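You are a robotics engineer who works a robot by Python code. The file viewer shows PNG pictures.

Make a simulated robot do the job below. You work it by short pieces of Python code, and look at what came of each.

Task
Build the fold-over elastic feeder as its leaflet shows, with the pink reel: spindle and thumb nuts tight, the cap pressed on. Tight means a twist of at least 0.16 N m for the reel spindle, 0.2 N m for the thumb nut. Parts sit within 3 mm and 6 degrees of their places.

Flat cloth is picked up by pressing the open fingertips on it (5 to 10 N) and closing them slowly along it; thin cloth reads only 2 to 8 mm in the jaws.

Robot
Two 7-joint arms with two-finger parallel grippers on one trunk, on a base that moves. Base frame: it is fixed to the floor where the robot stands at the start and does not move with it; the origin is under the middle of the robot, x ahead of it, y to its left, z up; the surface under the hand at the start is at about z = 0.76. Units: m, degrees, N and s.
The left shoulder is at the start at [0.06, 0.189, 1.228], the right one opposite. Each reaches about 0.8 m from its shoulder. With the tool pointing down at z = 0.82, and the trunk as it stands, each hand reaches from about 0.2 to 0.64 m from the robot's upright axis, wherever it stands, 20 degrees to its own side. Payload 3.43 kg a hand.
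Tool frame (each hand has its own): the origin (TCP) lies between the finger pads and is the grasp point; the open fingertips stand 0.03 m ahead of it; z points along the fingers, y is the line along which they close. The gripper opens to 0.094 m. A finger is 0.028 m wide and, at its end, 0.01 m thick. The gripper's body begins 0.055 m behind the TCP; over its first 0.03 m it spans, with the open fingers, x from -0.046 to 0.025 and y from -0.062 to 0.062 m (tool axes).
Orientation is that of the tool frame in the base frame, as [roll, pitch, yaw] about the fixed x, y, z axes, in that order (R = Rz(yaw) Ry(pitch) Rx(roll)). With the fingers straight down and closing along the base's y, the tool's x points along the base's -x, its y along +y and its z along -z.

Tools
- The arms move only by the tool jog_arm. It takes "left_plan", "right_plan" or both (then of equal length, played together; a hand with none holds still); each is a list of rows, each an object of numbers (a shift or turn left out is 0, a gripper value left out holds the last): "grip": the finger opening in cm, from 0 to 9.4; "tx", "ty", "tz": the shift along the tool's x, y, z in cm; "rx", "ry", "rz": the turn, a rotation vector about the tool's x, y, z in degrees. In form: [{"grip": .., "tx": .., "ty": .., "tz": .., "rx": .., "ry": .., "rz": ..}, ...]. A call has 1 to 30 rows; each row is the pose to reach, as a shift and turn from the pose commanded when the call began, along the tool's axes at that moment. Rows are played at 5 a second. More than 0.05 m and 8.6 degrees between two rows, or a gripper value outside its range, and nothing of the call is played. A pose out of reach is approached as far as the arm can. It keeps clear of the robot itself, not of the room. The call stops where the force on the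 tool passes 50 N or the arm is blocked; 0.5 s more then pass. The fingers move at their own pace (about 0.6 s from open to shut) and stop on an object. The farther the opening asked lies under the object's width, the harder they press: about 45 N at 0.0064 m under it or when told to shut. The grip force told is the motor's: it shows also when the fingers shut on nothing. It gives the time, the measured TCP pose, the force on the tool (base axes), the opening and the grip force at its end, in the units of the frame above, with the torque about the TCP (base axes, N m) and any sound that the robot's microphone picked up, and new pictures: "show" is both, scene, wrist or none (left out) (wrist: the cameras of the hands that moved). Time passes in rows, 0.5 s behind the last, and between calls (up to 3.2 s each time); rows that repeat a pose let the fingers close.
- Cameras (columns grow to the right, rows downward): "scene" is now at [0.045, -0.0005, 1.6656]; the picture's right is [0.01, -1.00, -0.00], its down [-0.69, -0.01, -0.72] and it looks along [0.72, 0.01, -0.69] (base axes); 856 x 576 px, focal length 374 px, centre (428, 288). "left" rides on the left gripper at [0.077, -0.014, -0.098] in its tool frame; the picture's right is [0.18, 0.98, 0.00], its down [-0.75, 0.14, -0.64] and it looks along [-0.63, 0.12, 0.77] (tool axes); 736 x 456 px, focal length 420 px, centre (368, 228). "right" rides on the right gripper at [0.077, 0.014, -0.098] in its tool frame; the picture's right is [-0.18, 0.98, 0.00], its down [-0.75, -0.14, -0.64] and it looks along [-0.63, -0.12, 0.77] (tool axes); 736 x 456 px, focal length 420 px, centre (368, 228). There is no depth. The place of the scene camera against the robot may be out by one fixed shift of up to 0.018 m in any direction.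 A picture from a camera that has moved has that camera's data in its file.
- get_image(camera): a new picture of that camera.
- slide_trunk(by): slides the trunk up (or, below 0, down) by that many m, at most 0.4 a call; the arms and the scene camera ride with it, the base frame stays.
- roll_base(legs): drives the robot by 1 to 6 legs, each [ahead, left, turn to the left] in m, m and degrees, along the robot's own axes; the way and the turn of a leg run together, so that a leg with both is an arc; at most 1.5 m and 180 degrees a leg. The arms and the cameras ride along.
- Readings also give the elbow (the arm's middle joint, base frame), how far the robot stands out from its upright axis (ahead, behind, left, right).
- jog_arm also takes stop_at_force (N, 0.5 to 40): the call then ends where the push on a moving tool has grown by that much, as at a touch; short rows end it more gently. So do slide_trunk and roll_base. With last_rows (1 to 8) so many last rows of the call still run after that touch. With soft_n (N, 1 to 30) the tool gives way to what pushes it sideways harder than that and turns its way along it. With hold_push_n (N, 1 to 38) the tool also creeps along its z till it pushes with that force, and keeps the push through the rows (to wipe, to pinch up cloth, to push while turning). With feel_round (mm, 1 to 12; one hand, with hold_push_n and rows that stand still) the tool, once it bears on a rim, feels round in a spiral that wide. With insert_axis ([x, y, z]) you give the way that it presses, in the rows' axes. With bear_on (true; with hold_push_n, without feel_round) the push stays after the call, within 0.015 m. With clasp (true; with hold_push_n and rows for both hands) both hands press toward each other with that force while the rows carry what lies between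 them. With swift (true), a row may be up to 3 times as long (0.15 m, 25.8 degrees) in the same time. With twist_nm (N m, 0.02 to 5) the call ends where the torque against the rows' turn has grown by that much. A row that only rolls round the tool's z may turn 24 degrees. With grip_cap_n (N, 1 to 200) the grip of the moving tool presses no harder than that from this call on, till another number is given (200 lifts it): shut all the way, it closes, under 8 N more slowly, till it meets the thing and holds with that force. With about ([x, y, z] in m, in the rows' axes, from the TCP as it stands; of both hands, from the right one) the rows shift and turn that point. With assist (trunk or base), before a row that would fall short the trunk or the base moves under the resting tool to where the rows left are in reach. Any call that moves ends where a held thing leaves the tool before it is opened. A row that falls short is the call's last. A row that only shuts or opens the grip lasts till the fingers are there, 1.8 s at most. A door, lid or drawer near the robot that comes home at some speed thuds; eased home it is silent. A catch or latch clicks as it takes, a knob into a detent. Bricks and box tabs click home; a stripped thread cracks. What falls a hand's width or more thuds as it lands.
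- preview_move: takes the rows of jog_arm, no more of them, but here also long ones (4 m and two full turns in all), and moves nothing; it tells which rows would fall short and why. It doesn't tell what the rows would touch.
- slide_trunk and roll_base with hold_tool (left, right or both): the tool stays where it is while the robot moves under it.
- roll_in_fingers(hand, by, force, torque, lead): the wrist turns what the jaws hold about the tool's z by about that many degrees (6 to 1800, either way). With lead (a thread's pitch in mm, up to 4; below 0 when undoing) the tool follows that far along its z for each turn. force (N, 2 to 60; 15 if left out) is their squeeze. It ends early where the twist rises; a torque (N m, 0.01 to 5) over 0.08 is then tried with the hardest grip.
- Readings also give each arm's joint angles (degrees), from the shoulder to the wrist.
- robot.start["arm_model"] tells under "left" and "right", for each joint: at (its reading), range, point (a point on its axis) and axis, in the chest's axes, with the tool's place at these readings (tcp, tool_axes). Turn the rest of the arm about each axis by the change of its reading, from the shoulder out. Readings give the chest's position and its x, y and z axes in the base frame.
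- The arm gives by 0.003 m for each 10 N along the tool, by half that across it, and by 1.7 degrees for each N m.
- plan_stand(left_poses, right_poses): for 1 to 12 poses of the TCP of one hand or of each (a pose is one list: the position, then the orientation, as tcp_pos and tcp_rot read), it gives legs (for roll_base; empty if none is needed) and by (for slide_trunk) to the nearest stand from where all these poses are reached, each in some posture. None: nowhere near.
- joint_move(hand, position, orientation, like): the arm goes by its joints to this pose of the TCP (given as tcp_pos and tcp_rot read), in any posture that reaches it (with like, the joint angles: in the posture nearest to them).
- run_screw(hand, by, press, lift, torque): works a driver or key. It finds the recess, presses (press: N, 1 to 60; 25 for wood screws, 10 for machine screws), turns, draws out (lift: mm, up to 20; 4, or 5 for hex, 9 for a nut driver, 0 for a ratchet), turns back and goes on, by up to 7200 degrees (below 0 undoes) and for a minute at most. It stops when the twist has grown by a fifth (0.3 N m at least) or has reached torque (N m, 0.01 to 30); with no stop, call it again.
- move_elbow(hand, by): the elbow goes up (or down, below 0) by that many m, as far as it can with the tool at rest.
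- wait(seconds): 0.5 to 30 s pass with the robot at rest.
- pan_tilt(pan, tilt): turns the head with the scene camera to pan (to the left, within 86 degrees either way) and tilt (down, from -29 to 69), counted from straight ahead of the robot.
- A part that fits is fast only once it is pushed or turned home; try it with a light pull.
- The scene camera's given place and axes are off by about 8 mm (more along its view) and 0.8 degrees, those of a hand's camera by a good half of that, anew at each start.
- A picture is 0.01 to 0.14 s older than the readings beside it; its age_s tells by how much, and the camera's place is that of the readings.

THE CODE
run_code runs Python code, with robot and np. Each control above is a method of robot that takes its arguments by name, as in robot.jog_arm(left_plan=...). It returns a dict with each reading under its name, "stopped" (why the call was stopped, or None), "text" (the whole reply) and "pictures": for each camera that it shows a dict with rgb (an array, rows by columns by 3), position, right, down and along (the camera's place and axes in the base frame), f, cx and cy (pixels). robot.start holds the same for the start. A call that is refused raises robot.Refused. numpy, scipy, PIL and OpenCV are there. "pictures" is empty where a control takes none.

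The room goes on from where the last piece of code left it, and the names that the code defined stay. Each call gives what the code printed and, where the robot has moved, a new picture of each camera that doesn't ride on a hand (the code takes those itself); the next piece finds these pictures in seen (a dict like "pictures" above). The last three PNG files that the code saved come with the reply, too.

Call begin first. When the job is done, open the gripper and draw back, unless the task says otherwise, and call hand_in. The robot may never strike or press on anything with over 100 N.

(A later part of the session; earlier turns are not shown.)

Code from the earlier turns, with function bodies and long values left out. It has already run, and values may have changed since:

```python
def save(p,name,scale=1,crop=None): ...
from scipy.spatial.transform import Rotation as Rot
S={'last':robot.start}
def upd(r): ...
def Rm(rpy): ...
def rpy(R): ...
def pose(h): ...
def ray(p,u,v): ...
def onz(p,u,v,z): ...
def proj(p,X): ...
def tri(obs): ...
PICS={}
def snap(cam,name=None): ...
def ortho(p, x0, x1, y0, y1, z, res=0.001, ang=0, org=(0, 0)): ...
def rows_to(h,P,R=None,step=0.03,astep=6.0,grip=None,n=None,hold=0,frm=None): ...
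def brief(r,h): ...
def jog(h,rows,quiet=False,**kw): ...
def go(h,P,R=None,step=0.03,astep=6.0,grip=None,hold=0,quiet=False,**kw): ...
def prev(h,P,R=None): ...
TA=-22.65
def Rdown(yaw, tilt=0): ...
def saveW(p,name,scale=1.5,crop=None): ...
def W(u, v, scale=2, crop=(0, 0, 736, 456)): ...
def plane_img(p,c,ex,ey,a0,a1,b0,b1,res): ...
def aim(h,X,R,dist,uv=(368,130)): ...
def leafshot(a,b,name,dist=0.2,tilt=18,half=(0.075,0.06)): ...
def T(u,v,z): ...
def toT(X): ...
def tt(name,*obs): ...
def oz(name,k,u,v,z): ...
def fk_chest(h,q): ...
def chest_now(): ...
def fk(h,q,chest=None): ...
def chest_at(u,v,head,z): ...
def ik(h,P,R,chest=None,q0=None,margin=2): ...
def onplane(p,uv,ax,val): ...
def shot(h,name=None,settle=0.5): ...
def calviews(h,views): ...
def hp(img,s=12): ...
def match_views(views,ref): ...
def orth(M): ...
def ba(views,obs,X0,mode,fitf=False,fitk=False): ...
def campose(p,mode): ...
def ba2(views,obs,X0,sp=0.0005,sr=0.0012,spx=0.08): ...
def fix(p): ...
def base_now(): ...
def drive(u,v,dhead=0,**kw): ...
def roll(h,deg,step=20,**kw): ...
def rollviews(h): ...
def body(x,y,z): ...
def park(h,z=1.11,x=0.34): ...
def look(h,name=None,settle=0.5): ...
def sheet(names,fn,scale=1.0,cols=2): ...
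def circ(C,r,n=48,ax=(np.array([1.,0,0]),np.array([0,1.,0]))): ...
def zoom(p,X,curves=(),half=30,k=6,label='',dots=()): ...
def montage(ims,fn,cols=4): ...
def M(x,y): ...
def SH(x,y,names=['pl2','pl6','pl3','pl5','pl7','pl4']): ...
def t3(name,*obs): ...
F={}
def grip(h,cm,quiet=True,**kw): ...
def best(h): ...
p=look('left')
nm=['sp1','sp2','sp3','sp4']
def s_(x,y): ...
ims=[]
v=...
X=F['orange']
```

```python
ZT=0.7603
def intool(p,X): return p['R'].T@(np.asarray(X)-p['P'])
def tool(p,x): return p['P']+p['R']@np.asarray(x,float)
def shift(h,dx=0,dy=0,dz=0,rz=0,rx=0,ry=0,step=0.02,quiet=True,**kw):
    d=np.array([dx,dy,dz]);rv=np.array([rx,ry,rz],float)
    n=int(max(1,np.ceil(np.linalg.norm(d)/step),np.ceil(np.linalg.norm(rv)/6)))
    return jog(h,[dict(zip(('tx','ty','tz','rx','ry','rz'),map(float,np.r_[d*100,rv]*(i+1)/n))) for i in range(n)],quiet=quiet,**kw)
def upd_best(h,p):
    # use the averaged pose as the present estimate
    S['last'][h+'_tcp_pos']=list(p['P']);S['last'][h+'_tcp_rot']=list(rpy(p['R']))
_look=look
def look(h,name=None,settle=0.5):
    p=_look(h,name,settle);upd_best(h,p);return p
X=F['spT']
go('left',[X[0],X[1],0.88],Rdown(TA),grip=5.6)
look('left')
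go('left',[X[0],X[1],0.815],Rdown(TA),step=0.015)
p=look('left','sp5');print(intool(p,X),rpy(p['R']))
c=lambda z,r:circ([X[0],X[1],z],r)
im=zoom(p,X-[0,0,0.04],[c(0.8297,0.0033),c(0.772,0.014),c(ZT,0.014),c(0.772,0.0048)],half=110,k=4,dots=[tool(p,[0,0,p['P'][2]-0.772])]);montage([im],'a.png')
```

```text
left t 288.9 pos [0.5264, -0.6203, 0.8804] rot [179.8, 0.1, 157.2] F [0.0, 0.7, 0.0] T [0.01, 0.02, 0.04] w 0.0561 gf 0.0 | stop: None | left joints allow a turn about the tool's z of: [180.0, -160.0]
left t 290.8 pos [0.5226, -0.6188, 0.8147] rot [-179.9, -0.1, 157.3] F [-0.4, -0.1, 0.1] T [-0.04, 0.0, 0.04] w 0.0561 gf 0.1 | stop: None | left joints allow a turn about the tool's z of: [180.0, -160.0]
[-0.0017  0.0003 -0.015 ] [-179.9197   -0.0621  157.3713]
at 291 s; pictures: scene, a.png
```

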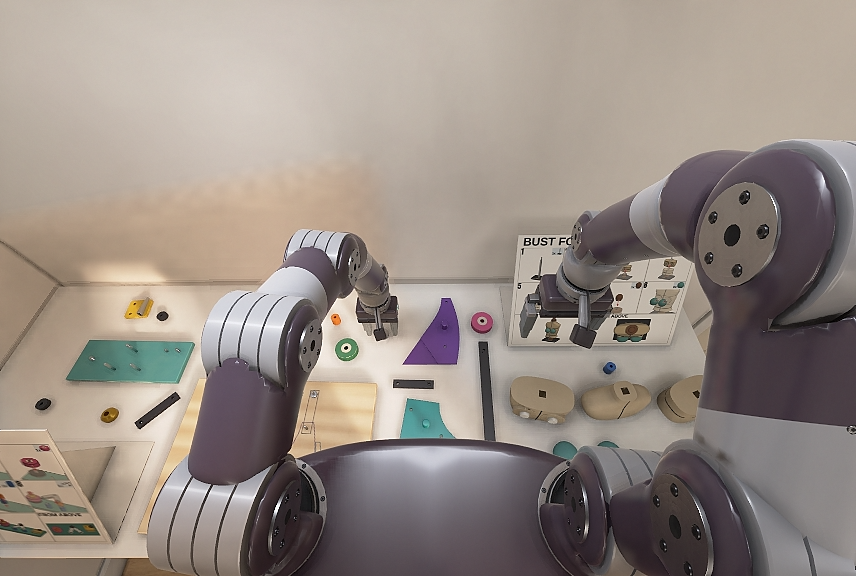

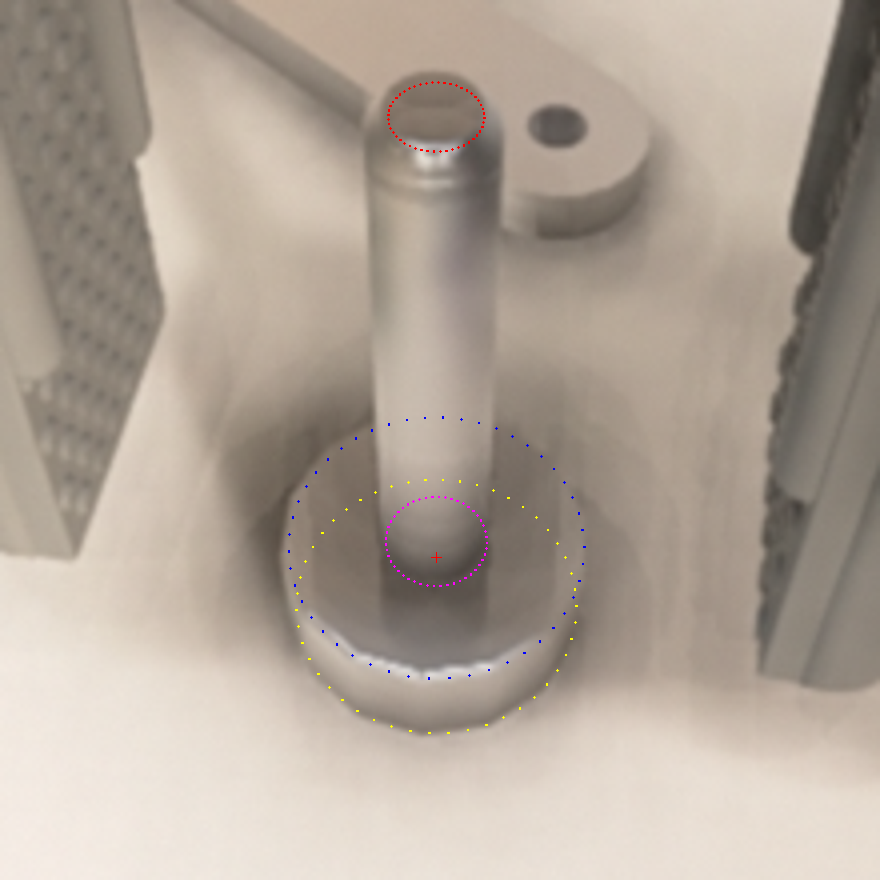

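```python
shift('left',-0.0018,0.0003,p['P'][2]-0.7933,step=0.008)
p=look('left','sp6');print(p['P'],intool(p,X),rpy(p['R']))
ct=lambda z,r,dx=0,dy=0:circ(tool(p,[dx,dy,p['P'][2]-z]),r)
im=zoom(p,tool(p,[0,0,0.01]),[ct(0.772,0.014),ct(ZT,0.014),ct(0.772,0.005)],half=110,k=4);montage([im],'a.png')
```

```text
[ 0.5242 -0.6182  0.7924] [-0.0001 -0.0001 -0.0373] [-179.9465   -0.0796  157.3898]
at 293 s; pictures: scene, a.png
```

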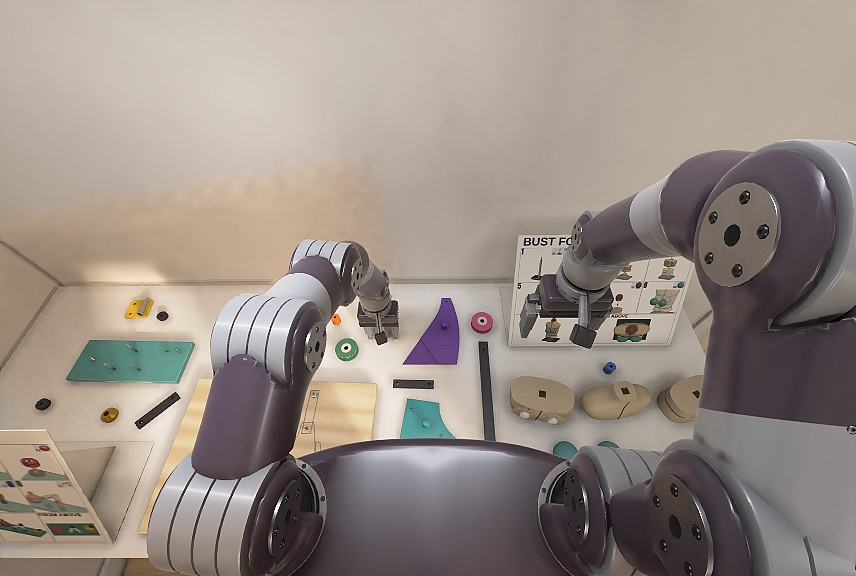

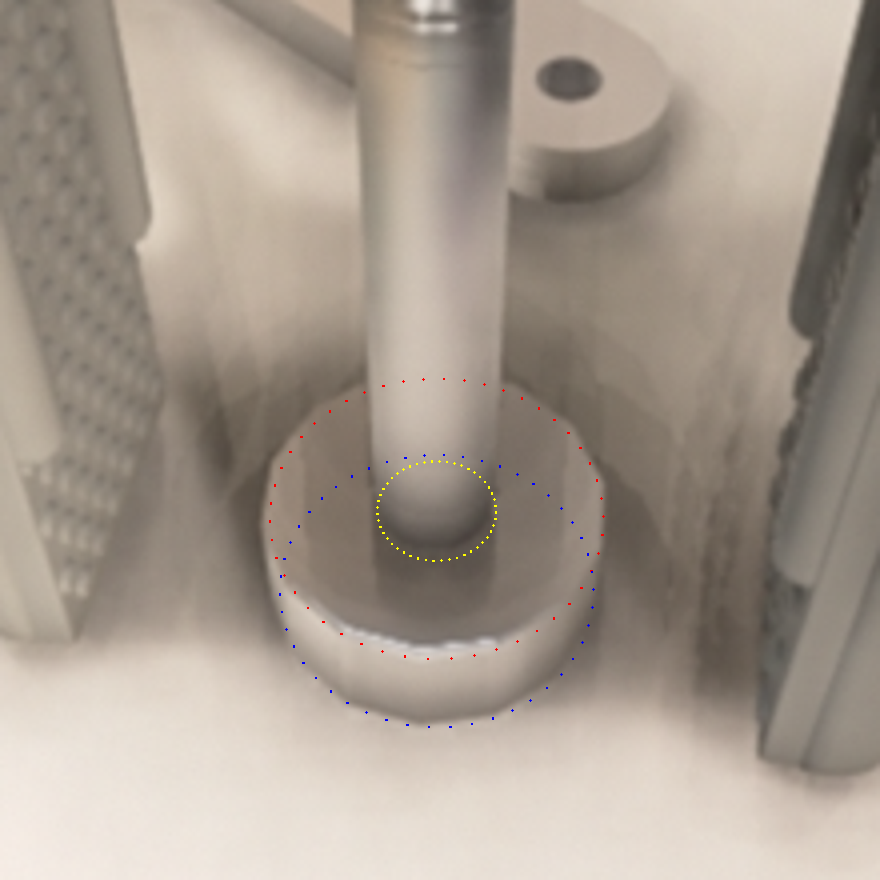

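```python
shift('left',-0.0003,0,0)
r=grip('left',3.4)
r=grip('left',0.0,quiet=False,grip_cap_n=25)
p=look('left','sp7');print(p['P'],p['w'])
zoff=p['P'][2]
ctt=lambda p,z,r,dx=0,dy=0:circ(tool(p,[dx,dy,z]),r,ax=(p['R'][:,0],p['R'][:,1]))
im1=zoom(p,tool(p,[0,0,0.0]),[ctt(p,0.0204,0.014),ctt(p,0.0321,0.014),ctt(p,0.0204,0.005)],half=110,k=3)
shift('left',dz=-0.09,quiet=False)
p=look('left','sp8')
im2=zoom(p,tool(p,[0,0,0.0]),[ctt(p,0.0204,0.014),ctt(p,0.0321,0.014),ctt(p,0.0204,0.005)],half=110,k=3)
montage([im1,im2],'a.png')
```

```text
left t 295.0 pos [0.5247, -0.6187, 0.7941] rot [-180.0, -0.4, 157.4] F [0.2, 0.7, -0.7] T [-0.01, 0.0, -0.02] w 0.0272 gf 22.1 | stop: None | left joints allow a turn about the tool's z of: [180.0, -160.0]
[ 0.5247 -0.6189  0.793 ] 0.0272
left t 297.1 pos [0.5262, -0.6192, 0.8709] rot [-179.9, -0.2, 157.4] F [0.5, 1.0, 0.0] T [-0.01, -0.04, -0.01] w 0.0071 gf 0.0 | stop: stopped in row 5 (left hand): the held thing left the tool; the commanded pose is now the measured one | left joints allow a turn about the tool's z of: [180.0, -160.0] ; stopped in row 5 (left hand): the held thing left the tool; the commanded pose is now the measured one
at 298 s; pictures: scene, a.png
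```

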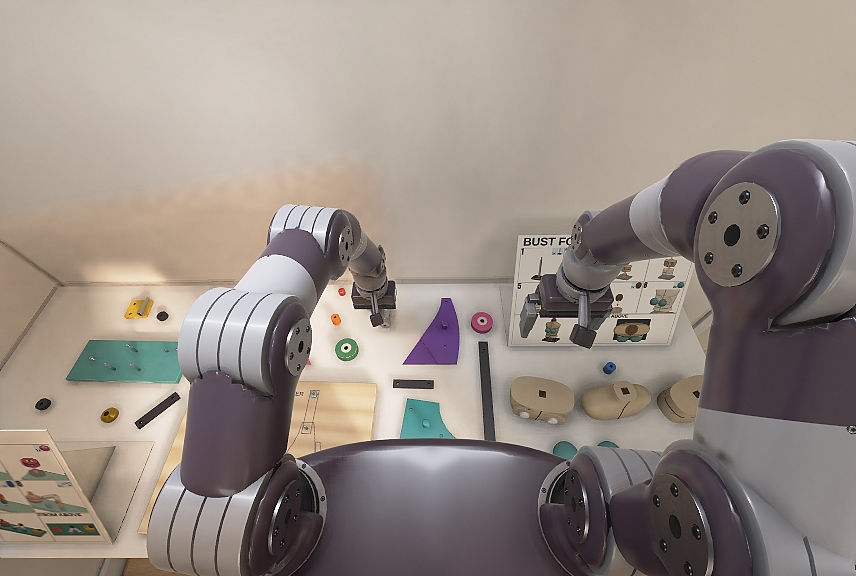

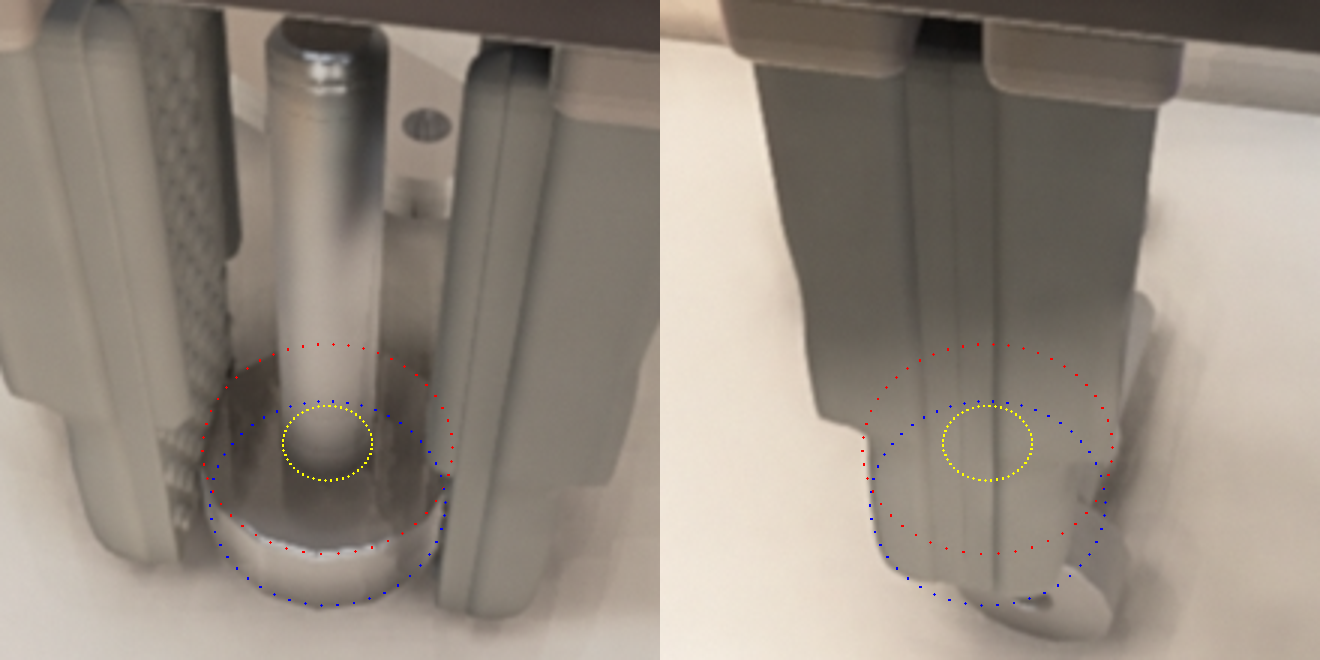

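```python
print(S['last']['text'])
p0=PICS['sp8'];saveW(p0,'b.png',1.5)
shift('left',dz=-0.03)
grip('left',9.4,grip_cap_n=200)
p=look('left','sp9');saveW(p,'a.png',2)
```

```text
t: 297.6
left_tcp_pos: [0.5262, -0.6194, 0.8709]
left_tcp_rot: [-179.9, -0.2, 157.4]
left_wrist_force: [0.2, 0.1, 0.0]
left_mean force: [-0.02, -0.23, 0.23]
left_torque: [0.01, 0.03, 0.02]
left_gripper_width: 0.0001
left_grasp_force: 0.0
left_joint angles: [-7.4, 55.6, 34.9, 61.4, 0.2, 28.2, 7.6]
left_elbow: [0.3901, -0.5373, 1.2982]
right_tcp_pos: [0.2432, -0.8692, 1.108]
right_tcp_rot: [179.8, 0.0, 157.0]
right_wrist_force: [-0.9, 0.3, 0.1]
right_mean force: [-0.03, 0.08, -0.28]
right_torque: [-0.02, 0.03, 0.0]
right_gripper_width: 0.0941
right_grasp_force: 0.0
right_joint angles: [4.4, -8.9, 43.6, 109.6, 0.3, 35.6, -4.7]
right_elbow: [0.0749, -0.7853, 1.5132]
trunk travel left (down, up): [-0.819, 0.171]
robot x, y, heading: [0.009, -0.5467, -22.8]
stands out: [0.552, 0.25, 0.262, 0.272]
chest position: [0.0131, -0.5431, 1.2458]
chest axes: [[0.9204, -0.391, -0.0017], [0.391, 0.9204, 0.0002], [0.0015, -0.0009, 1.0]]
head pan, tilt: [0.0, 54.9]
at 300 s; pictures: scene, b.png, a.png
```

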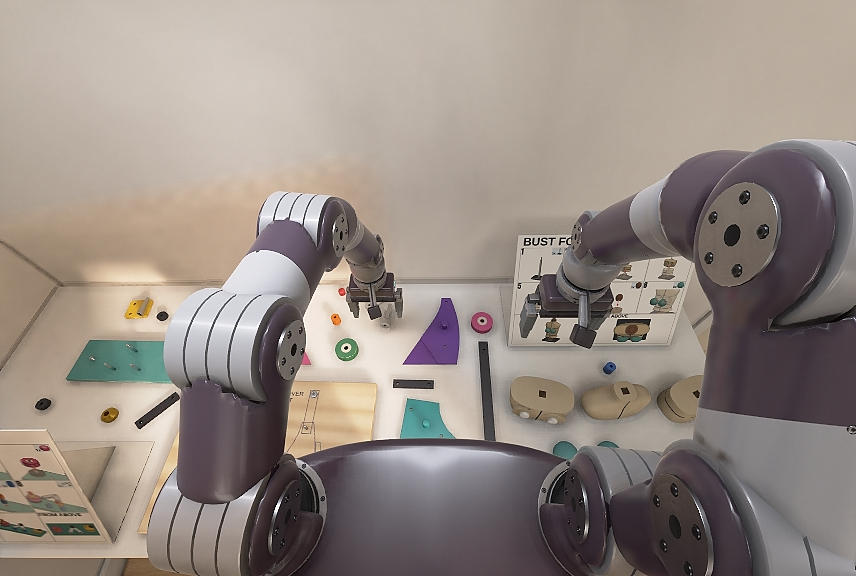

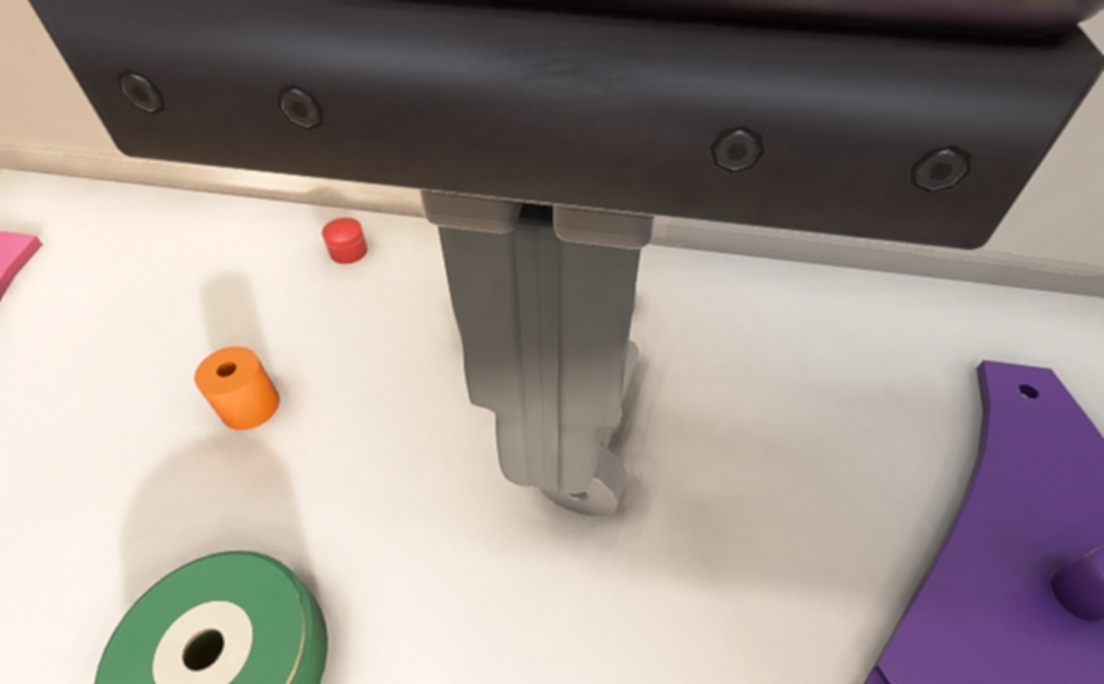

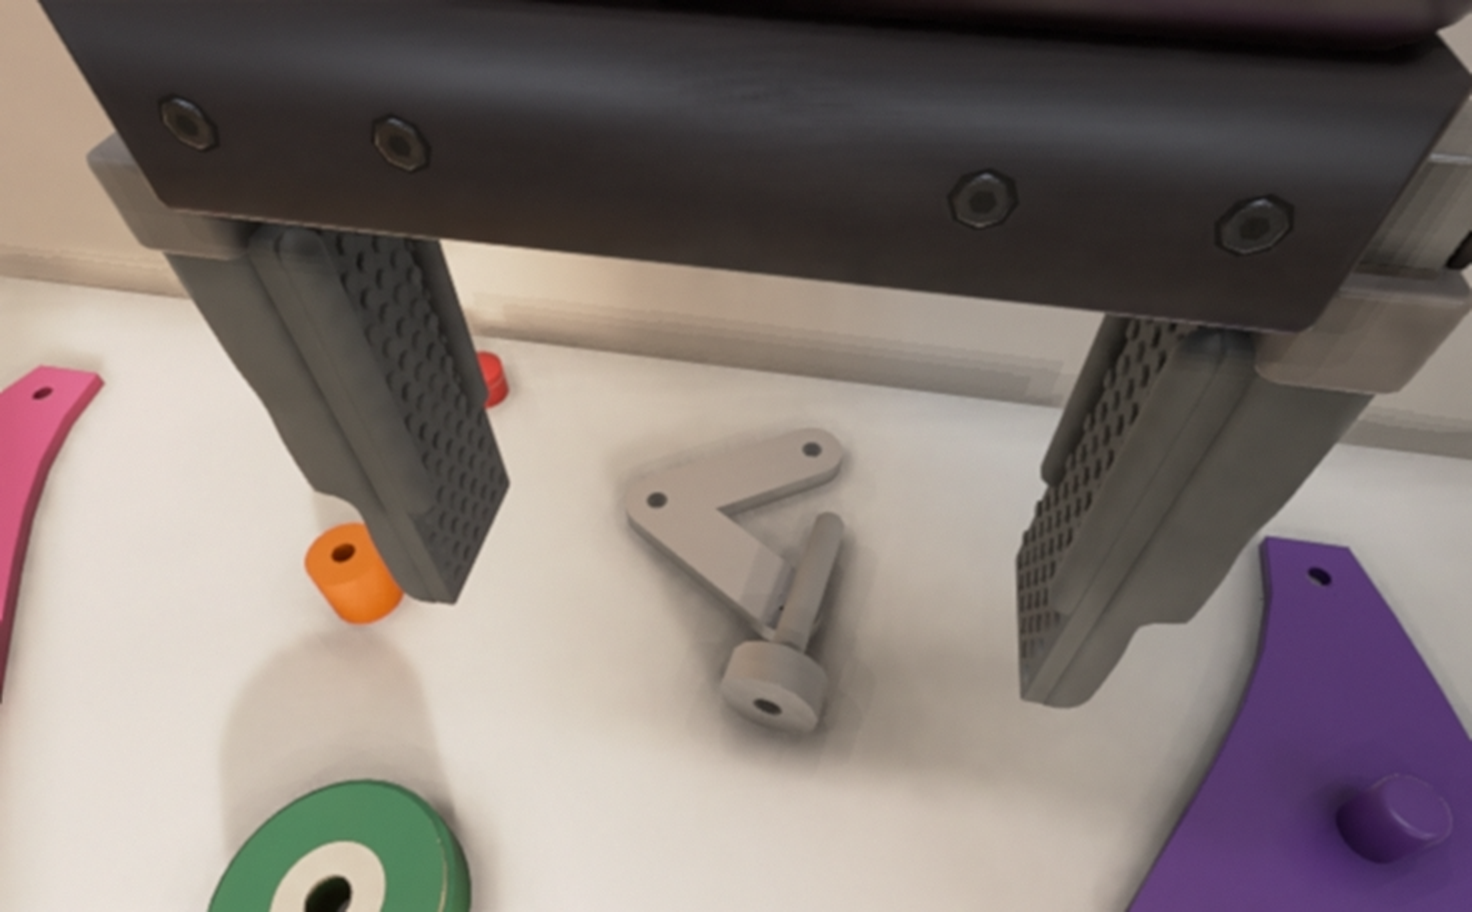

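```python
go('left',T(0.765,-0.385,0.87),Rdown(TA+80))
look('left','sq1')
go('left',T(0.765,-0.375,0.87),Rdown(TA-70))
look('left','sq2')
go('left',T(0.745,-0.378,0.86),Rdown(TA-8))
look('left','sq3')
sheet(['sp9','sq1','sq2','sq3'],'a.png')
```

```text
left t 303.5 pos [0.5565, -0.6511, 0.8693] rot [-179.9, 0.0, -122.8] F [0.4, 0.0, 0.5] T [-0.01, -0.04, 0.01] w 0.0937 gf 0.0 | stop: None | left joints allow a turn about the tool's z of: [260.0, -80.0]
left t 309.4 pos [0.5612, -0.64, 0.8695] rot [-179.8, 0.2, 87.3] F [0.0, -0.2, 1.2] T [0.04, -0.02, 0.02] w 0.0937 gf 0.0 | stop: None | left joints allow a turn about the tool's z of: [110.0, -230.0]
left t 312.5 pos [0.5422, -0.6347, 0.8603] rot [179.9, 0.3, 149.2] F [-0.3, 0.7, -0.5] T [0.0, -0.01, 0.02] w 0.0937 gf 0.2 | stop: None | left joints allow a turn about the tool's z of: [170.0, -170.0]
at 313 s; pictures: scene, a.png
```

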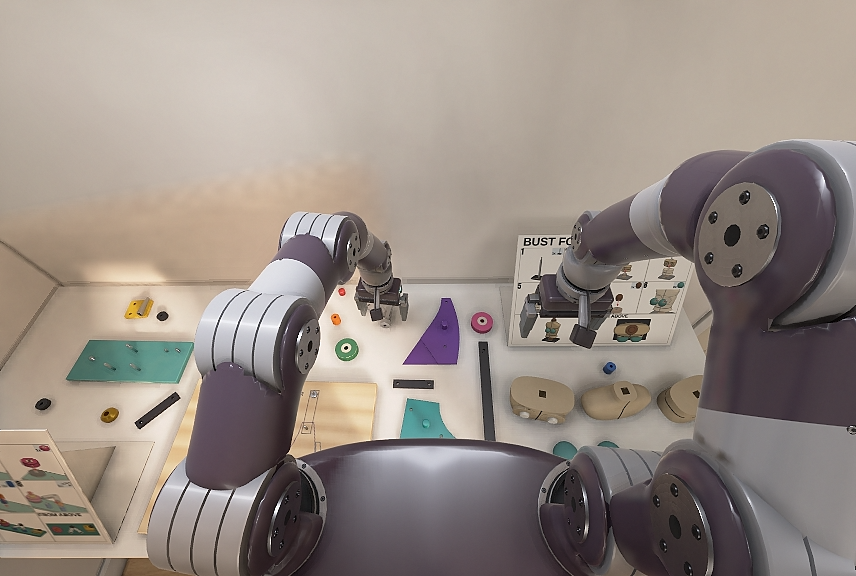

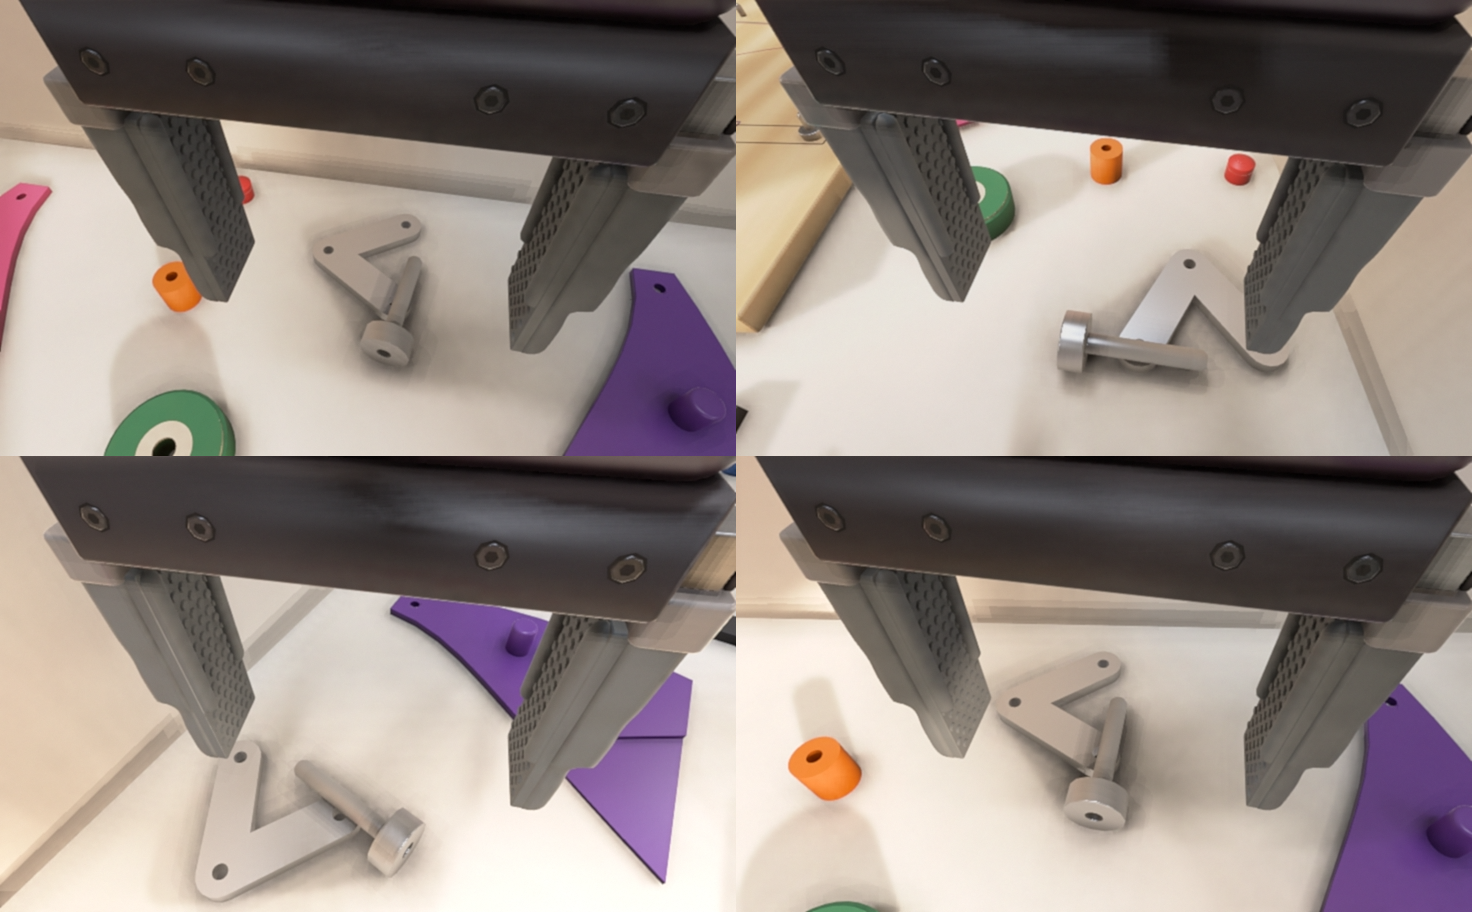

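```python
nm=['sp9','sq1','sq2','sq3']
A=t3('bottom',s_(384,353),s_(408,850),s_(1094,817))
B=t3('tip',s_(415,261),s_(1206,360),s_(299,765),s_(1119,703))
t3('bridge apex',s_(328,250),s_(1189,264),s_(219,872),s_(1015,702))
t3('bridge far',s_(406,224),s_(240,757),s_(1103,664))
F['cap']=t3('cap',s_(1241,162),(PICS['sp4'],*SH(1063,707,['sp1','sp2','sp3','sp4'])[1:]),(PICS['sp1'],*SH(279,177,['sp1','sp2','sp3','sp4'])[1:]))
sd=(B-A)/np.linalg.norm(B-A);print(np.linalg.norm(B-A),toT(sd),np.degrees(np.arctan2(sd[1],sd[0])))
def spindle_curves(A,sd):
    e1=np.cross(sd,[0.3,0.2,0.9]);e1/=np.linalg.norm(e1);e2=np.cross(sd,e1);ax=(e1,e2)
    return [circ(A,0.014,ax=ax),circ(A+sd*0.012,0.014,ax=ax),circ(A+sd*0.066,0.005,ax=ax),circ(A+sd*0.07,0.003,ax=ax),circ(A,0.004,ax=ax)]
montage([zoom(PICS[v],A+sd*0.03,spindle_curves(A,sd),half=90,k=4,label=v) for v in nm],'a.png',2)
```

```text
bottom T [ 0.7432 -0.3722  0.7753] [[0.4, -0.3], [0.2, 0.7], [-0.1, -0.1]]
tip T [ 0.8125 -0.3823  0.7719] [[-0.2, 0.8], [2.2, -1.7], [0.7, -1.2], [0.0, 1.3]]
bridge apex T [ 0.813  -0.3222  0.768 ] [[-0.2, -0.0], [0.6, -0.3], [0.7, 0.5], [0.4, -0.1]]
bridge far T [ 0.8445 -0.372   0.7691] [[0.4, -0.9], [0.3, 0.5], [-0.1, 0.6]]
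cap T [ 0.8586 -0.2401  0.775 ] [[-0.2, 0.1], [-0.6, 0.2], [0.5, -0.3]]
0.07008579664845119 [ 0.9884 -0.1438 -0.049 ] -30.929880259999663
at 313 s; pictures: a.png
```

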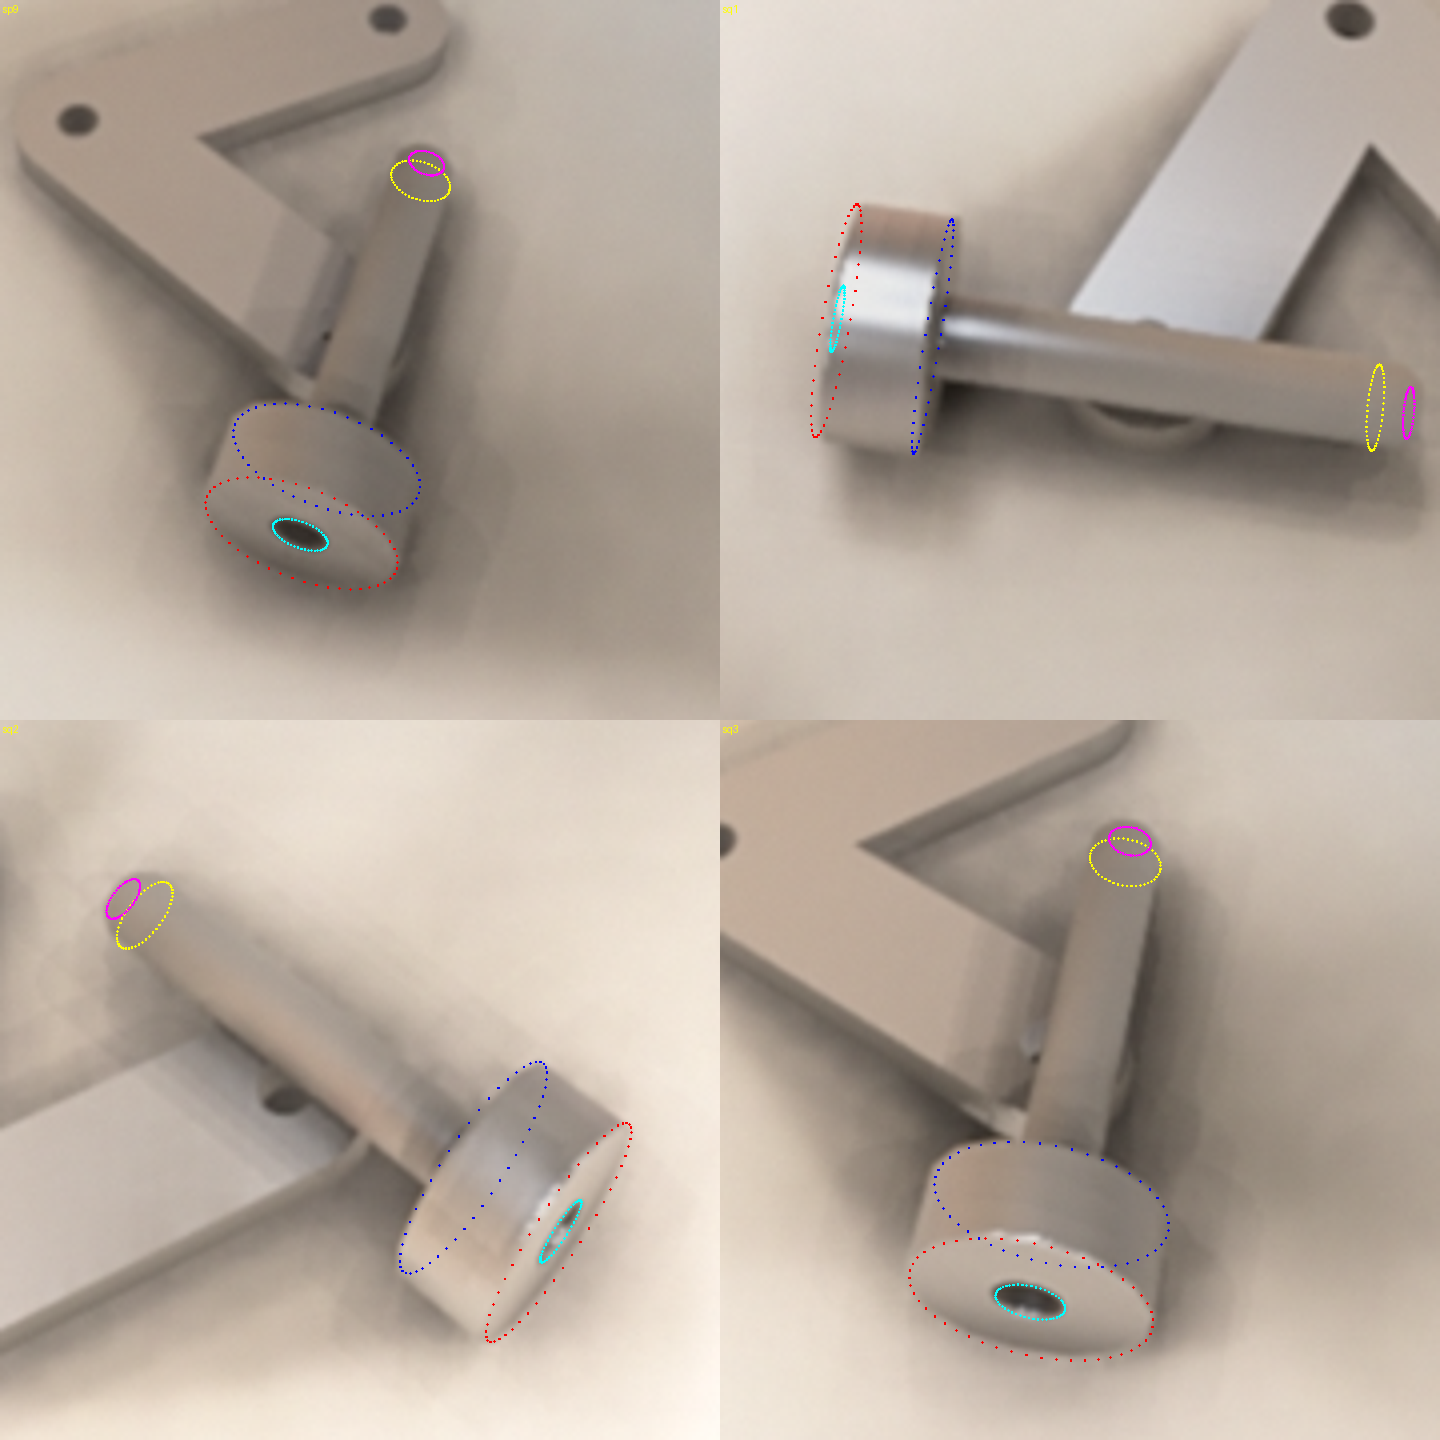

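```python
G=A+sd*0.0075
yaw=np.degrees(np.arctan2(sd[1],sd[0]))
go('left',[G[0],G[1],0.83],Rdown(yaw),grip=4.2)
p=look('left')
go('left',[G[0],G[1],0.805],Rdown(yaw),step=0.01,quiet=True)
p=look('left');d=intool(p,G);print(d)
shift('left',d[0],d[1],p['P'][2]-0.792,step=0.005,stop_at_force=4)
p=look('left','sq4');print(p['P'],intool(p,G),S['last']['left_mean force'])
im1=zoom(p,A+sd*0.02,spindle_curves(A,sd),half=110,k=3)
grip('left',3.0);grip('left',2.6,quiet=False);grip('left',0,quiet=False)
p=look('left','sq5');im2=zoom(p,A+sd*0.02,spindle_curves(A,sd),half=110,k=3)
At,sdt=intool(p,A),p['R'].T@sd;print(At,sdt)
r=shift('left',dz=-0.005,step=0.001,quiet=False)
p=look('left','sq6',1.0);im3=zoom(p,tool(p,At+sdt*0.02),spindle_curves(tool(p,At),p['R']@sdt),half=110,k=3)
print(S['last']['left_mean force'],S['last']['left_gripper_width'],S['last']['left_grasp_force'])
montage([im1,im2,im3],'a.png',2)
```

```text
left t 313.9 pos [0.5484, -0.6354, 0.8305] rot [179.8, 0.0, 149.0] F [0.3, -0.1, 0.4] T [0.0, 0.0, 0.01] w 0.0417 gf 0.0 | stop: None | left joints allow a turn about the tool's z of: [170.0, -170.0]
[-0.0002 -0.0004  0.0306]
[ 0.5496 -0.6327  0.7923] [ 0.0001 -0.0009  0.0174] [0.01, 0.02, -0.22]
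left t 319.3 pos [0.548, -0.6323, 0.792] rot [-179.7, 0.1, 149.1] F [0.0, 0.5, -0.1] T [-0.01, -0.03, 0.0] w 0.028 gf 17.6 | stop: None | left joints allow a turn about the tool's z of: [170.0, -170.0]
left t 319.8 pos [0.5486, -0.6328, 0.792] rot [-179.7, 0.0, 149.1] F [-0.7, 0.1, 0.2] T [-0.02, 0.02, -0.02] w 0.028 gf 42.6 | stop: None | left joints allow a turn about the tool's z of: [170.0, -170.0]
[0.0068 0.0001 0.0165] [-0.9988 -0.0004  0.0491]
left t 321.6 pos [0.5494, -0.6339, 0.7965] rot [-179.7, 0.0, 149.1] F [0.1, 0.0, -2.2] T [-0.01, 0.0, -0.02] w 0.028 gf 42.6 | stop: None | left joints allow a turn about the tool's z of: [170.0, -170.0]
[0.04, -0.24, -0.78] 0.028 43.6
at 323 s; pictures: scene, a.png
```

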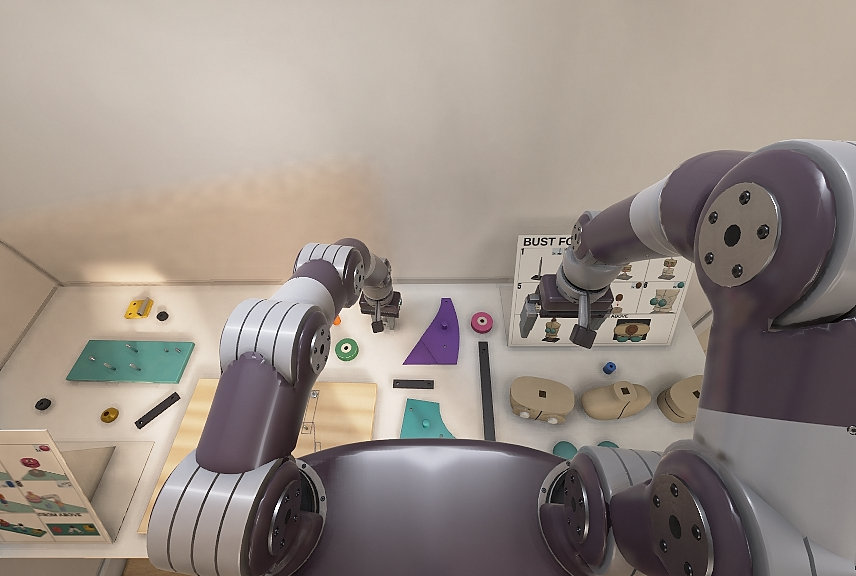

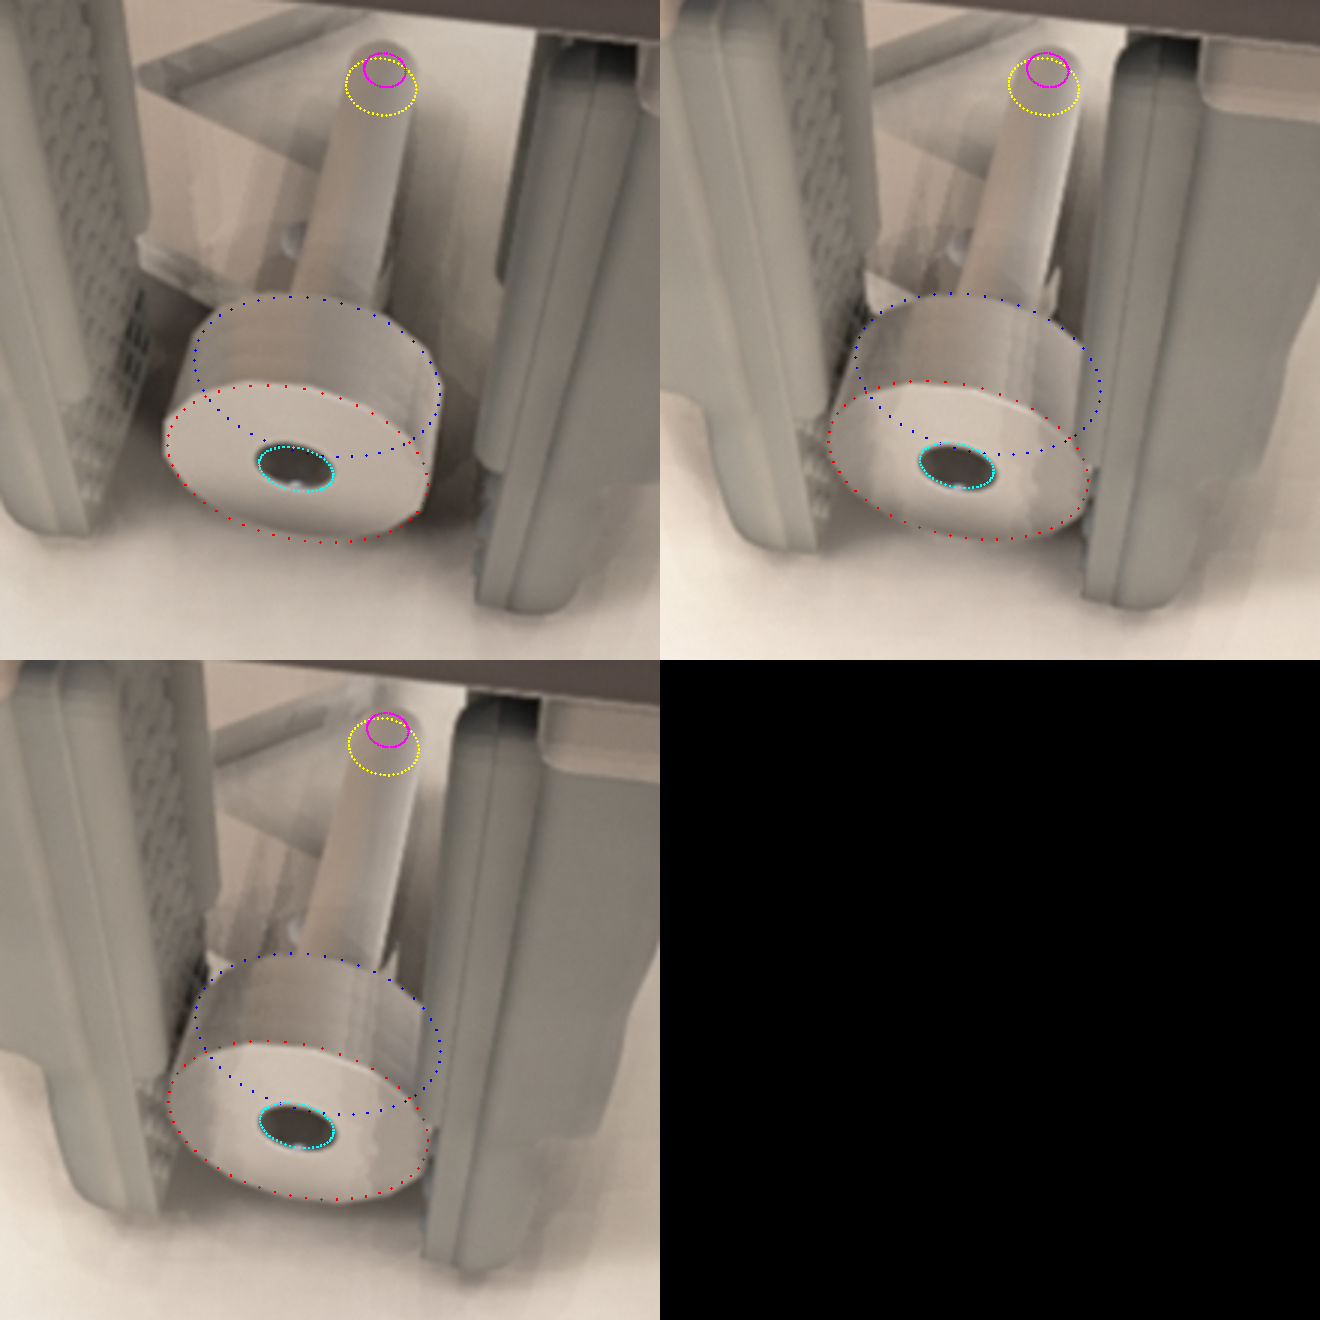

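```python
r=shift('left',dz=-0.075,step=0.006,quiet=False)
p=look('left','sq7');im3=zoom(p,tool(p,At+sdt*0.02),spindle_curves(tool(p,At),p['R']@sdt),half=110,k=3);montage([im3],'a.png')
def handover(t,pos,skew=0):
    phi=np.degrees(np.arccos(-1/np.tan(np.radians(t))**2))/2;a=base_now()[1]+skew
    def dirv(az): return Rot.from_euler('z',a+az,degrees=True).apply([np.sin(np.radians(t)),0,-np.cos(np.radians(t))])
    zl,zr=dirv(-phi),dirv(phi)
    RL=np.array([zr,np.cross(zl,zr),zl]).T
    s=RL@sdt;zr=-s;xr=zl-(zl@zr)*zr;xr/=np.linalg.norm(xr)
    RR=np.array([xr,np.cross(zr,xr),zr]).T
    PL=pos;Aw=PL+RL@At
    return PL,RL,Aw,s,RR
for t in (46,50,55,60):
  for x in (0.42,0.5):
    PL,RL,Aw,s,RR=handover(t,body(x,0.03,0.88))
    ql,e,a=ik('left',PL,RL);qr,e2,a2=ik('right',Aw+s*0.07,RR)
    camL=PL+RL@[0.10,-0.014,-0.098];camR=Aw+s*0.07+RR@[0.10,0.014,-0.098]
    print(t,x,np.round(ql),round(e,1),np.round(qr),round(e2,1),round(camL[2],3),round(camR[2],3))
```

```text
left t 325.6 pos [0.5496, -0.6324, 0.872] rot [-179.7, 0.0, 149.1] F [-0.1, -0.8, -1.2] T [-0.01, 0.02, 0.01] w 0.028 gf 43.3 | stop: None | left joints allow a turn about the tool's z of: [170.0, -170.0]
46 0.42 [ -3.  56.  37.  85. -78. -46. -12.] 0.0 [ -1.  49.  41.  86. -83. -48. -10.] 0.0 0.876 0.899
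46 0.5 [ -2.  67.  24.  74. -93. -45.   7.] 0.0 [ -1.  56.  39.  66. -97. -48.  12.] 0.0 0.876 0.899
50 0.42 [ -3.  50.  51.  80. -63. -51. -34.] 0.0 [ -1.  43.  56.  82. -68. -53. -33.] 0.0 0.873 0.894
50 0.5 [ -3.  61.  36.  72. -74. -46. -19.] 0.0 [ -1.  55.  40.  75. -77. -49. -18.] 0.0 0.873 0.894
55 0.42 [ -4.  47.  62.  74. -54. -57. -49.] 0.0 [ -1.  40.  67.  77. -59. -59. -48.] 0.0 0.871 0.89
55 0.5 [ -3.  57.  47.  67. -62. -51. -36.] 0.0 [ -1.  52.  49.  72. -66. -54. -36.] 0.0 0.871 0.89
60 0.42 [ -4.  47.  69.  69. -49. -63. -59.] 0.0 [ -1.  40.  73.  72. -54. -65. -59.] 0.0 0.869 0.886
60 0.5 [ -3.  56.  54.  63. -55. -56. -48.] 0.0 [ -1.  51.  56.  68. -59. -59. -49.] 0.0 0.869 0.886
at 326 s; pictures: scene, a.png
```

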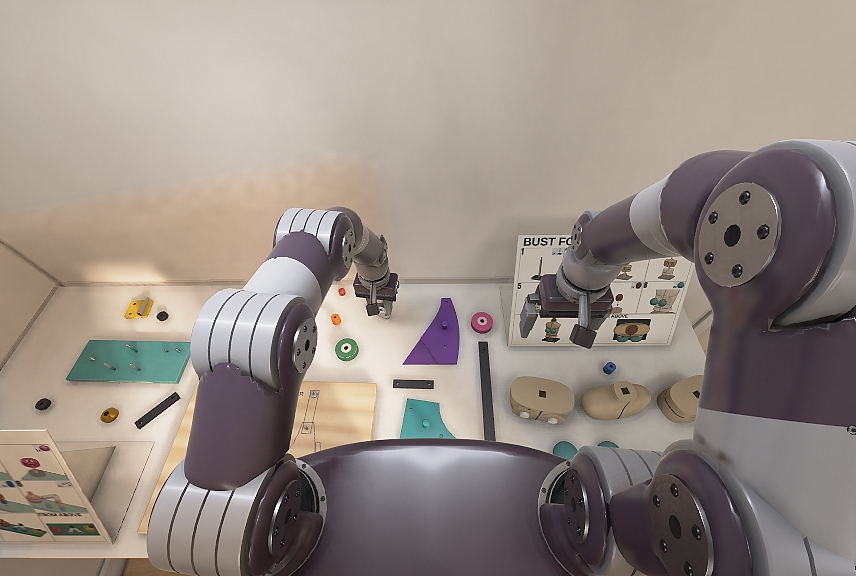

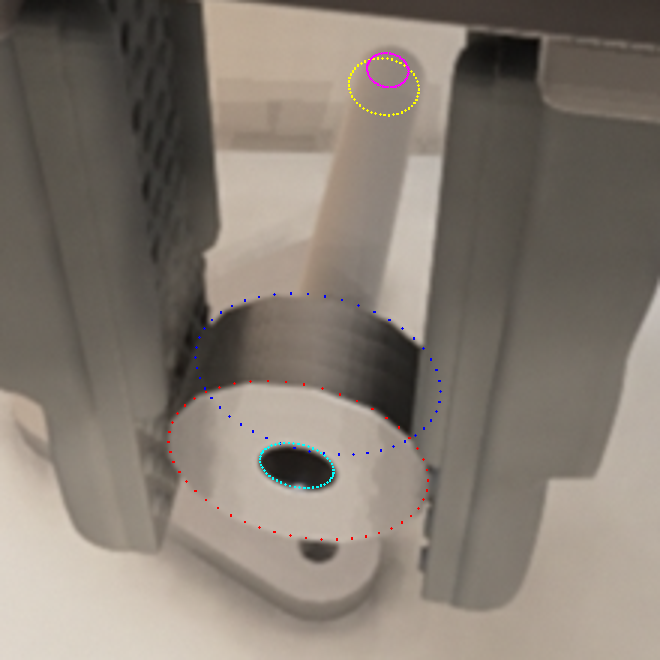

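```python
PL,RL,Aw,s,RR=handover(48,body(0.45,0.05,0.87))
a0=base_now()[1]
go('left',body(0.45,0.189,0.90),Rdown(a0),step=0.015,astep=4)
go('left',body(0.48,0.189,0.90),Rdown(a0,45),step=0.015,astep=4);print(S['last']['left_joint angles'])
prev('left',PL,RL)
```

```text
left t 328.0 pos [0.4975, -0.5473, 0.9011] rot [-179.8, -0.2, 157.1] F [-0.7, 0.6, -1.1] T [0.02, 0.01, 0.02] w 0.028 gf 43.2 | stop: None | left joints allow a turn about the tool's z of: [170.0, -170.0]
left t 330.7 pos [0.5238, -0.5563, 0.8992] rot [179.6, 45.2, 156.9] F [-0.7, -0.5, -1.8] T [0.0, 0.04, -0.01] w 0.028 gf 42.9 | stop: None | left joints allow a turn about the tool's z of: [170.0, -170.0]
[-0.6, 15.6, 94.4, 57.7, 1.3, -33.0, -0.7]
every row is in reach
at 331 s; pictures: scene
```

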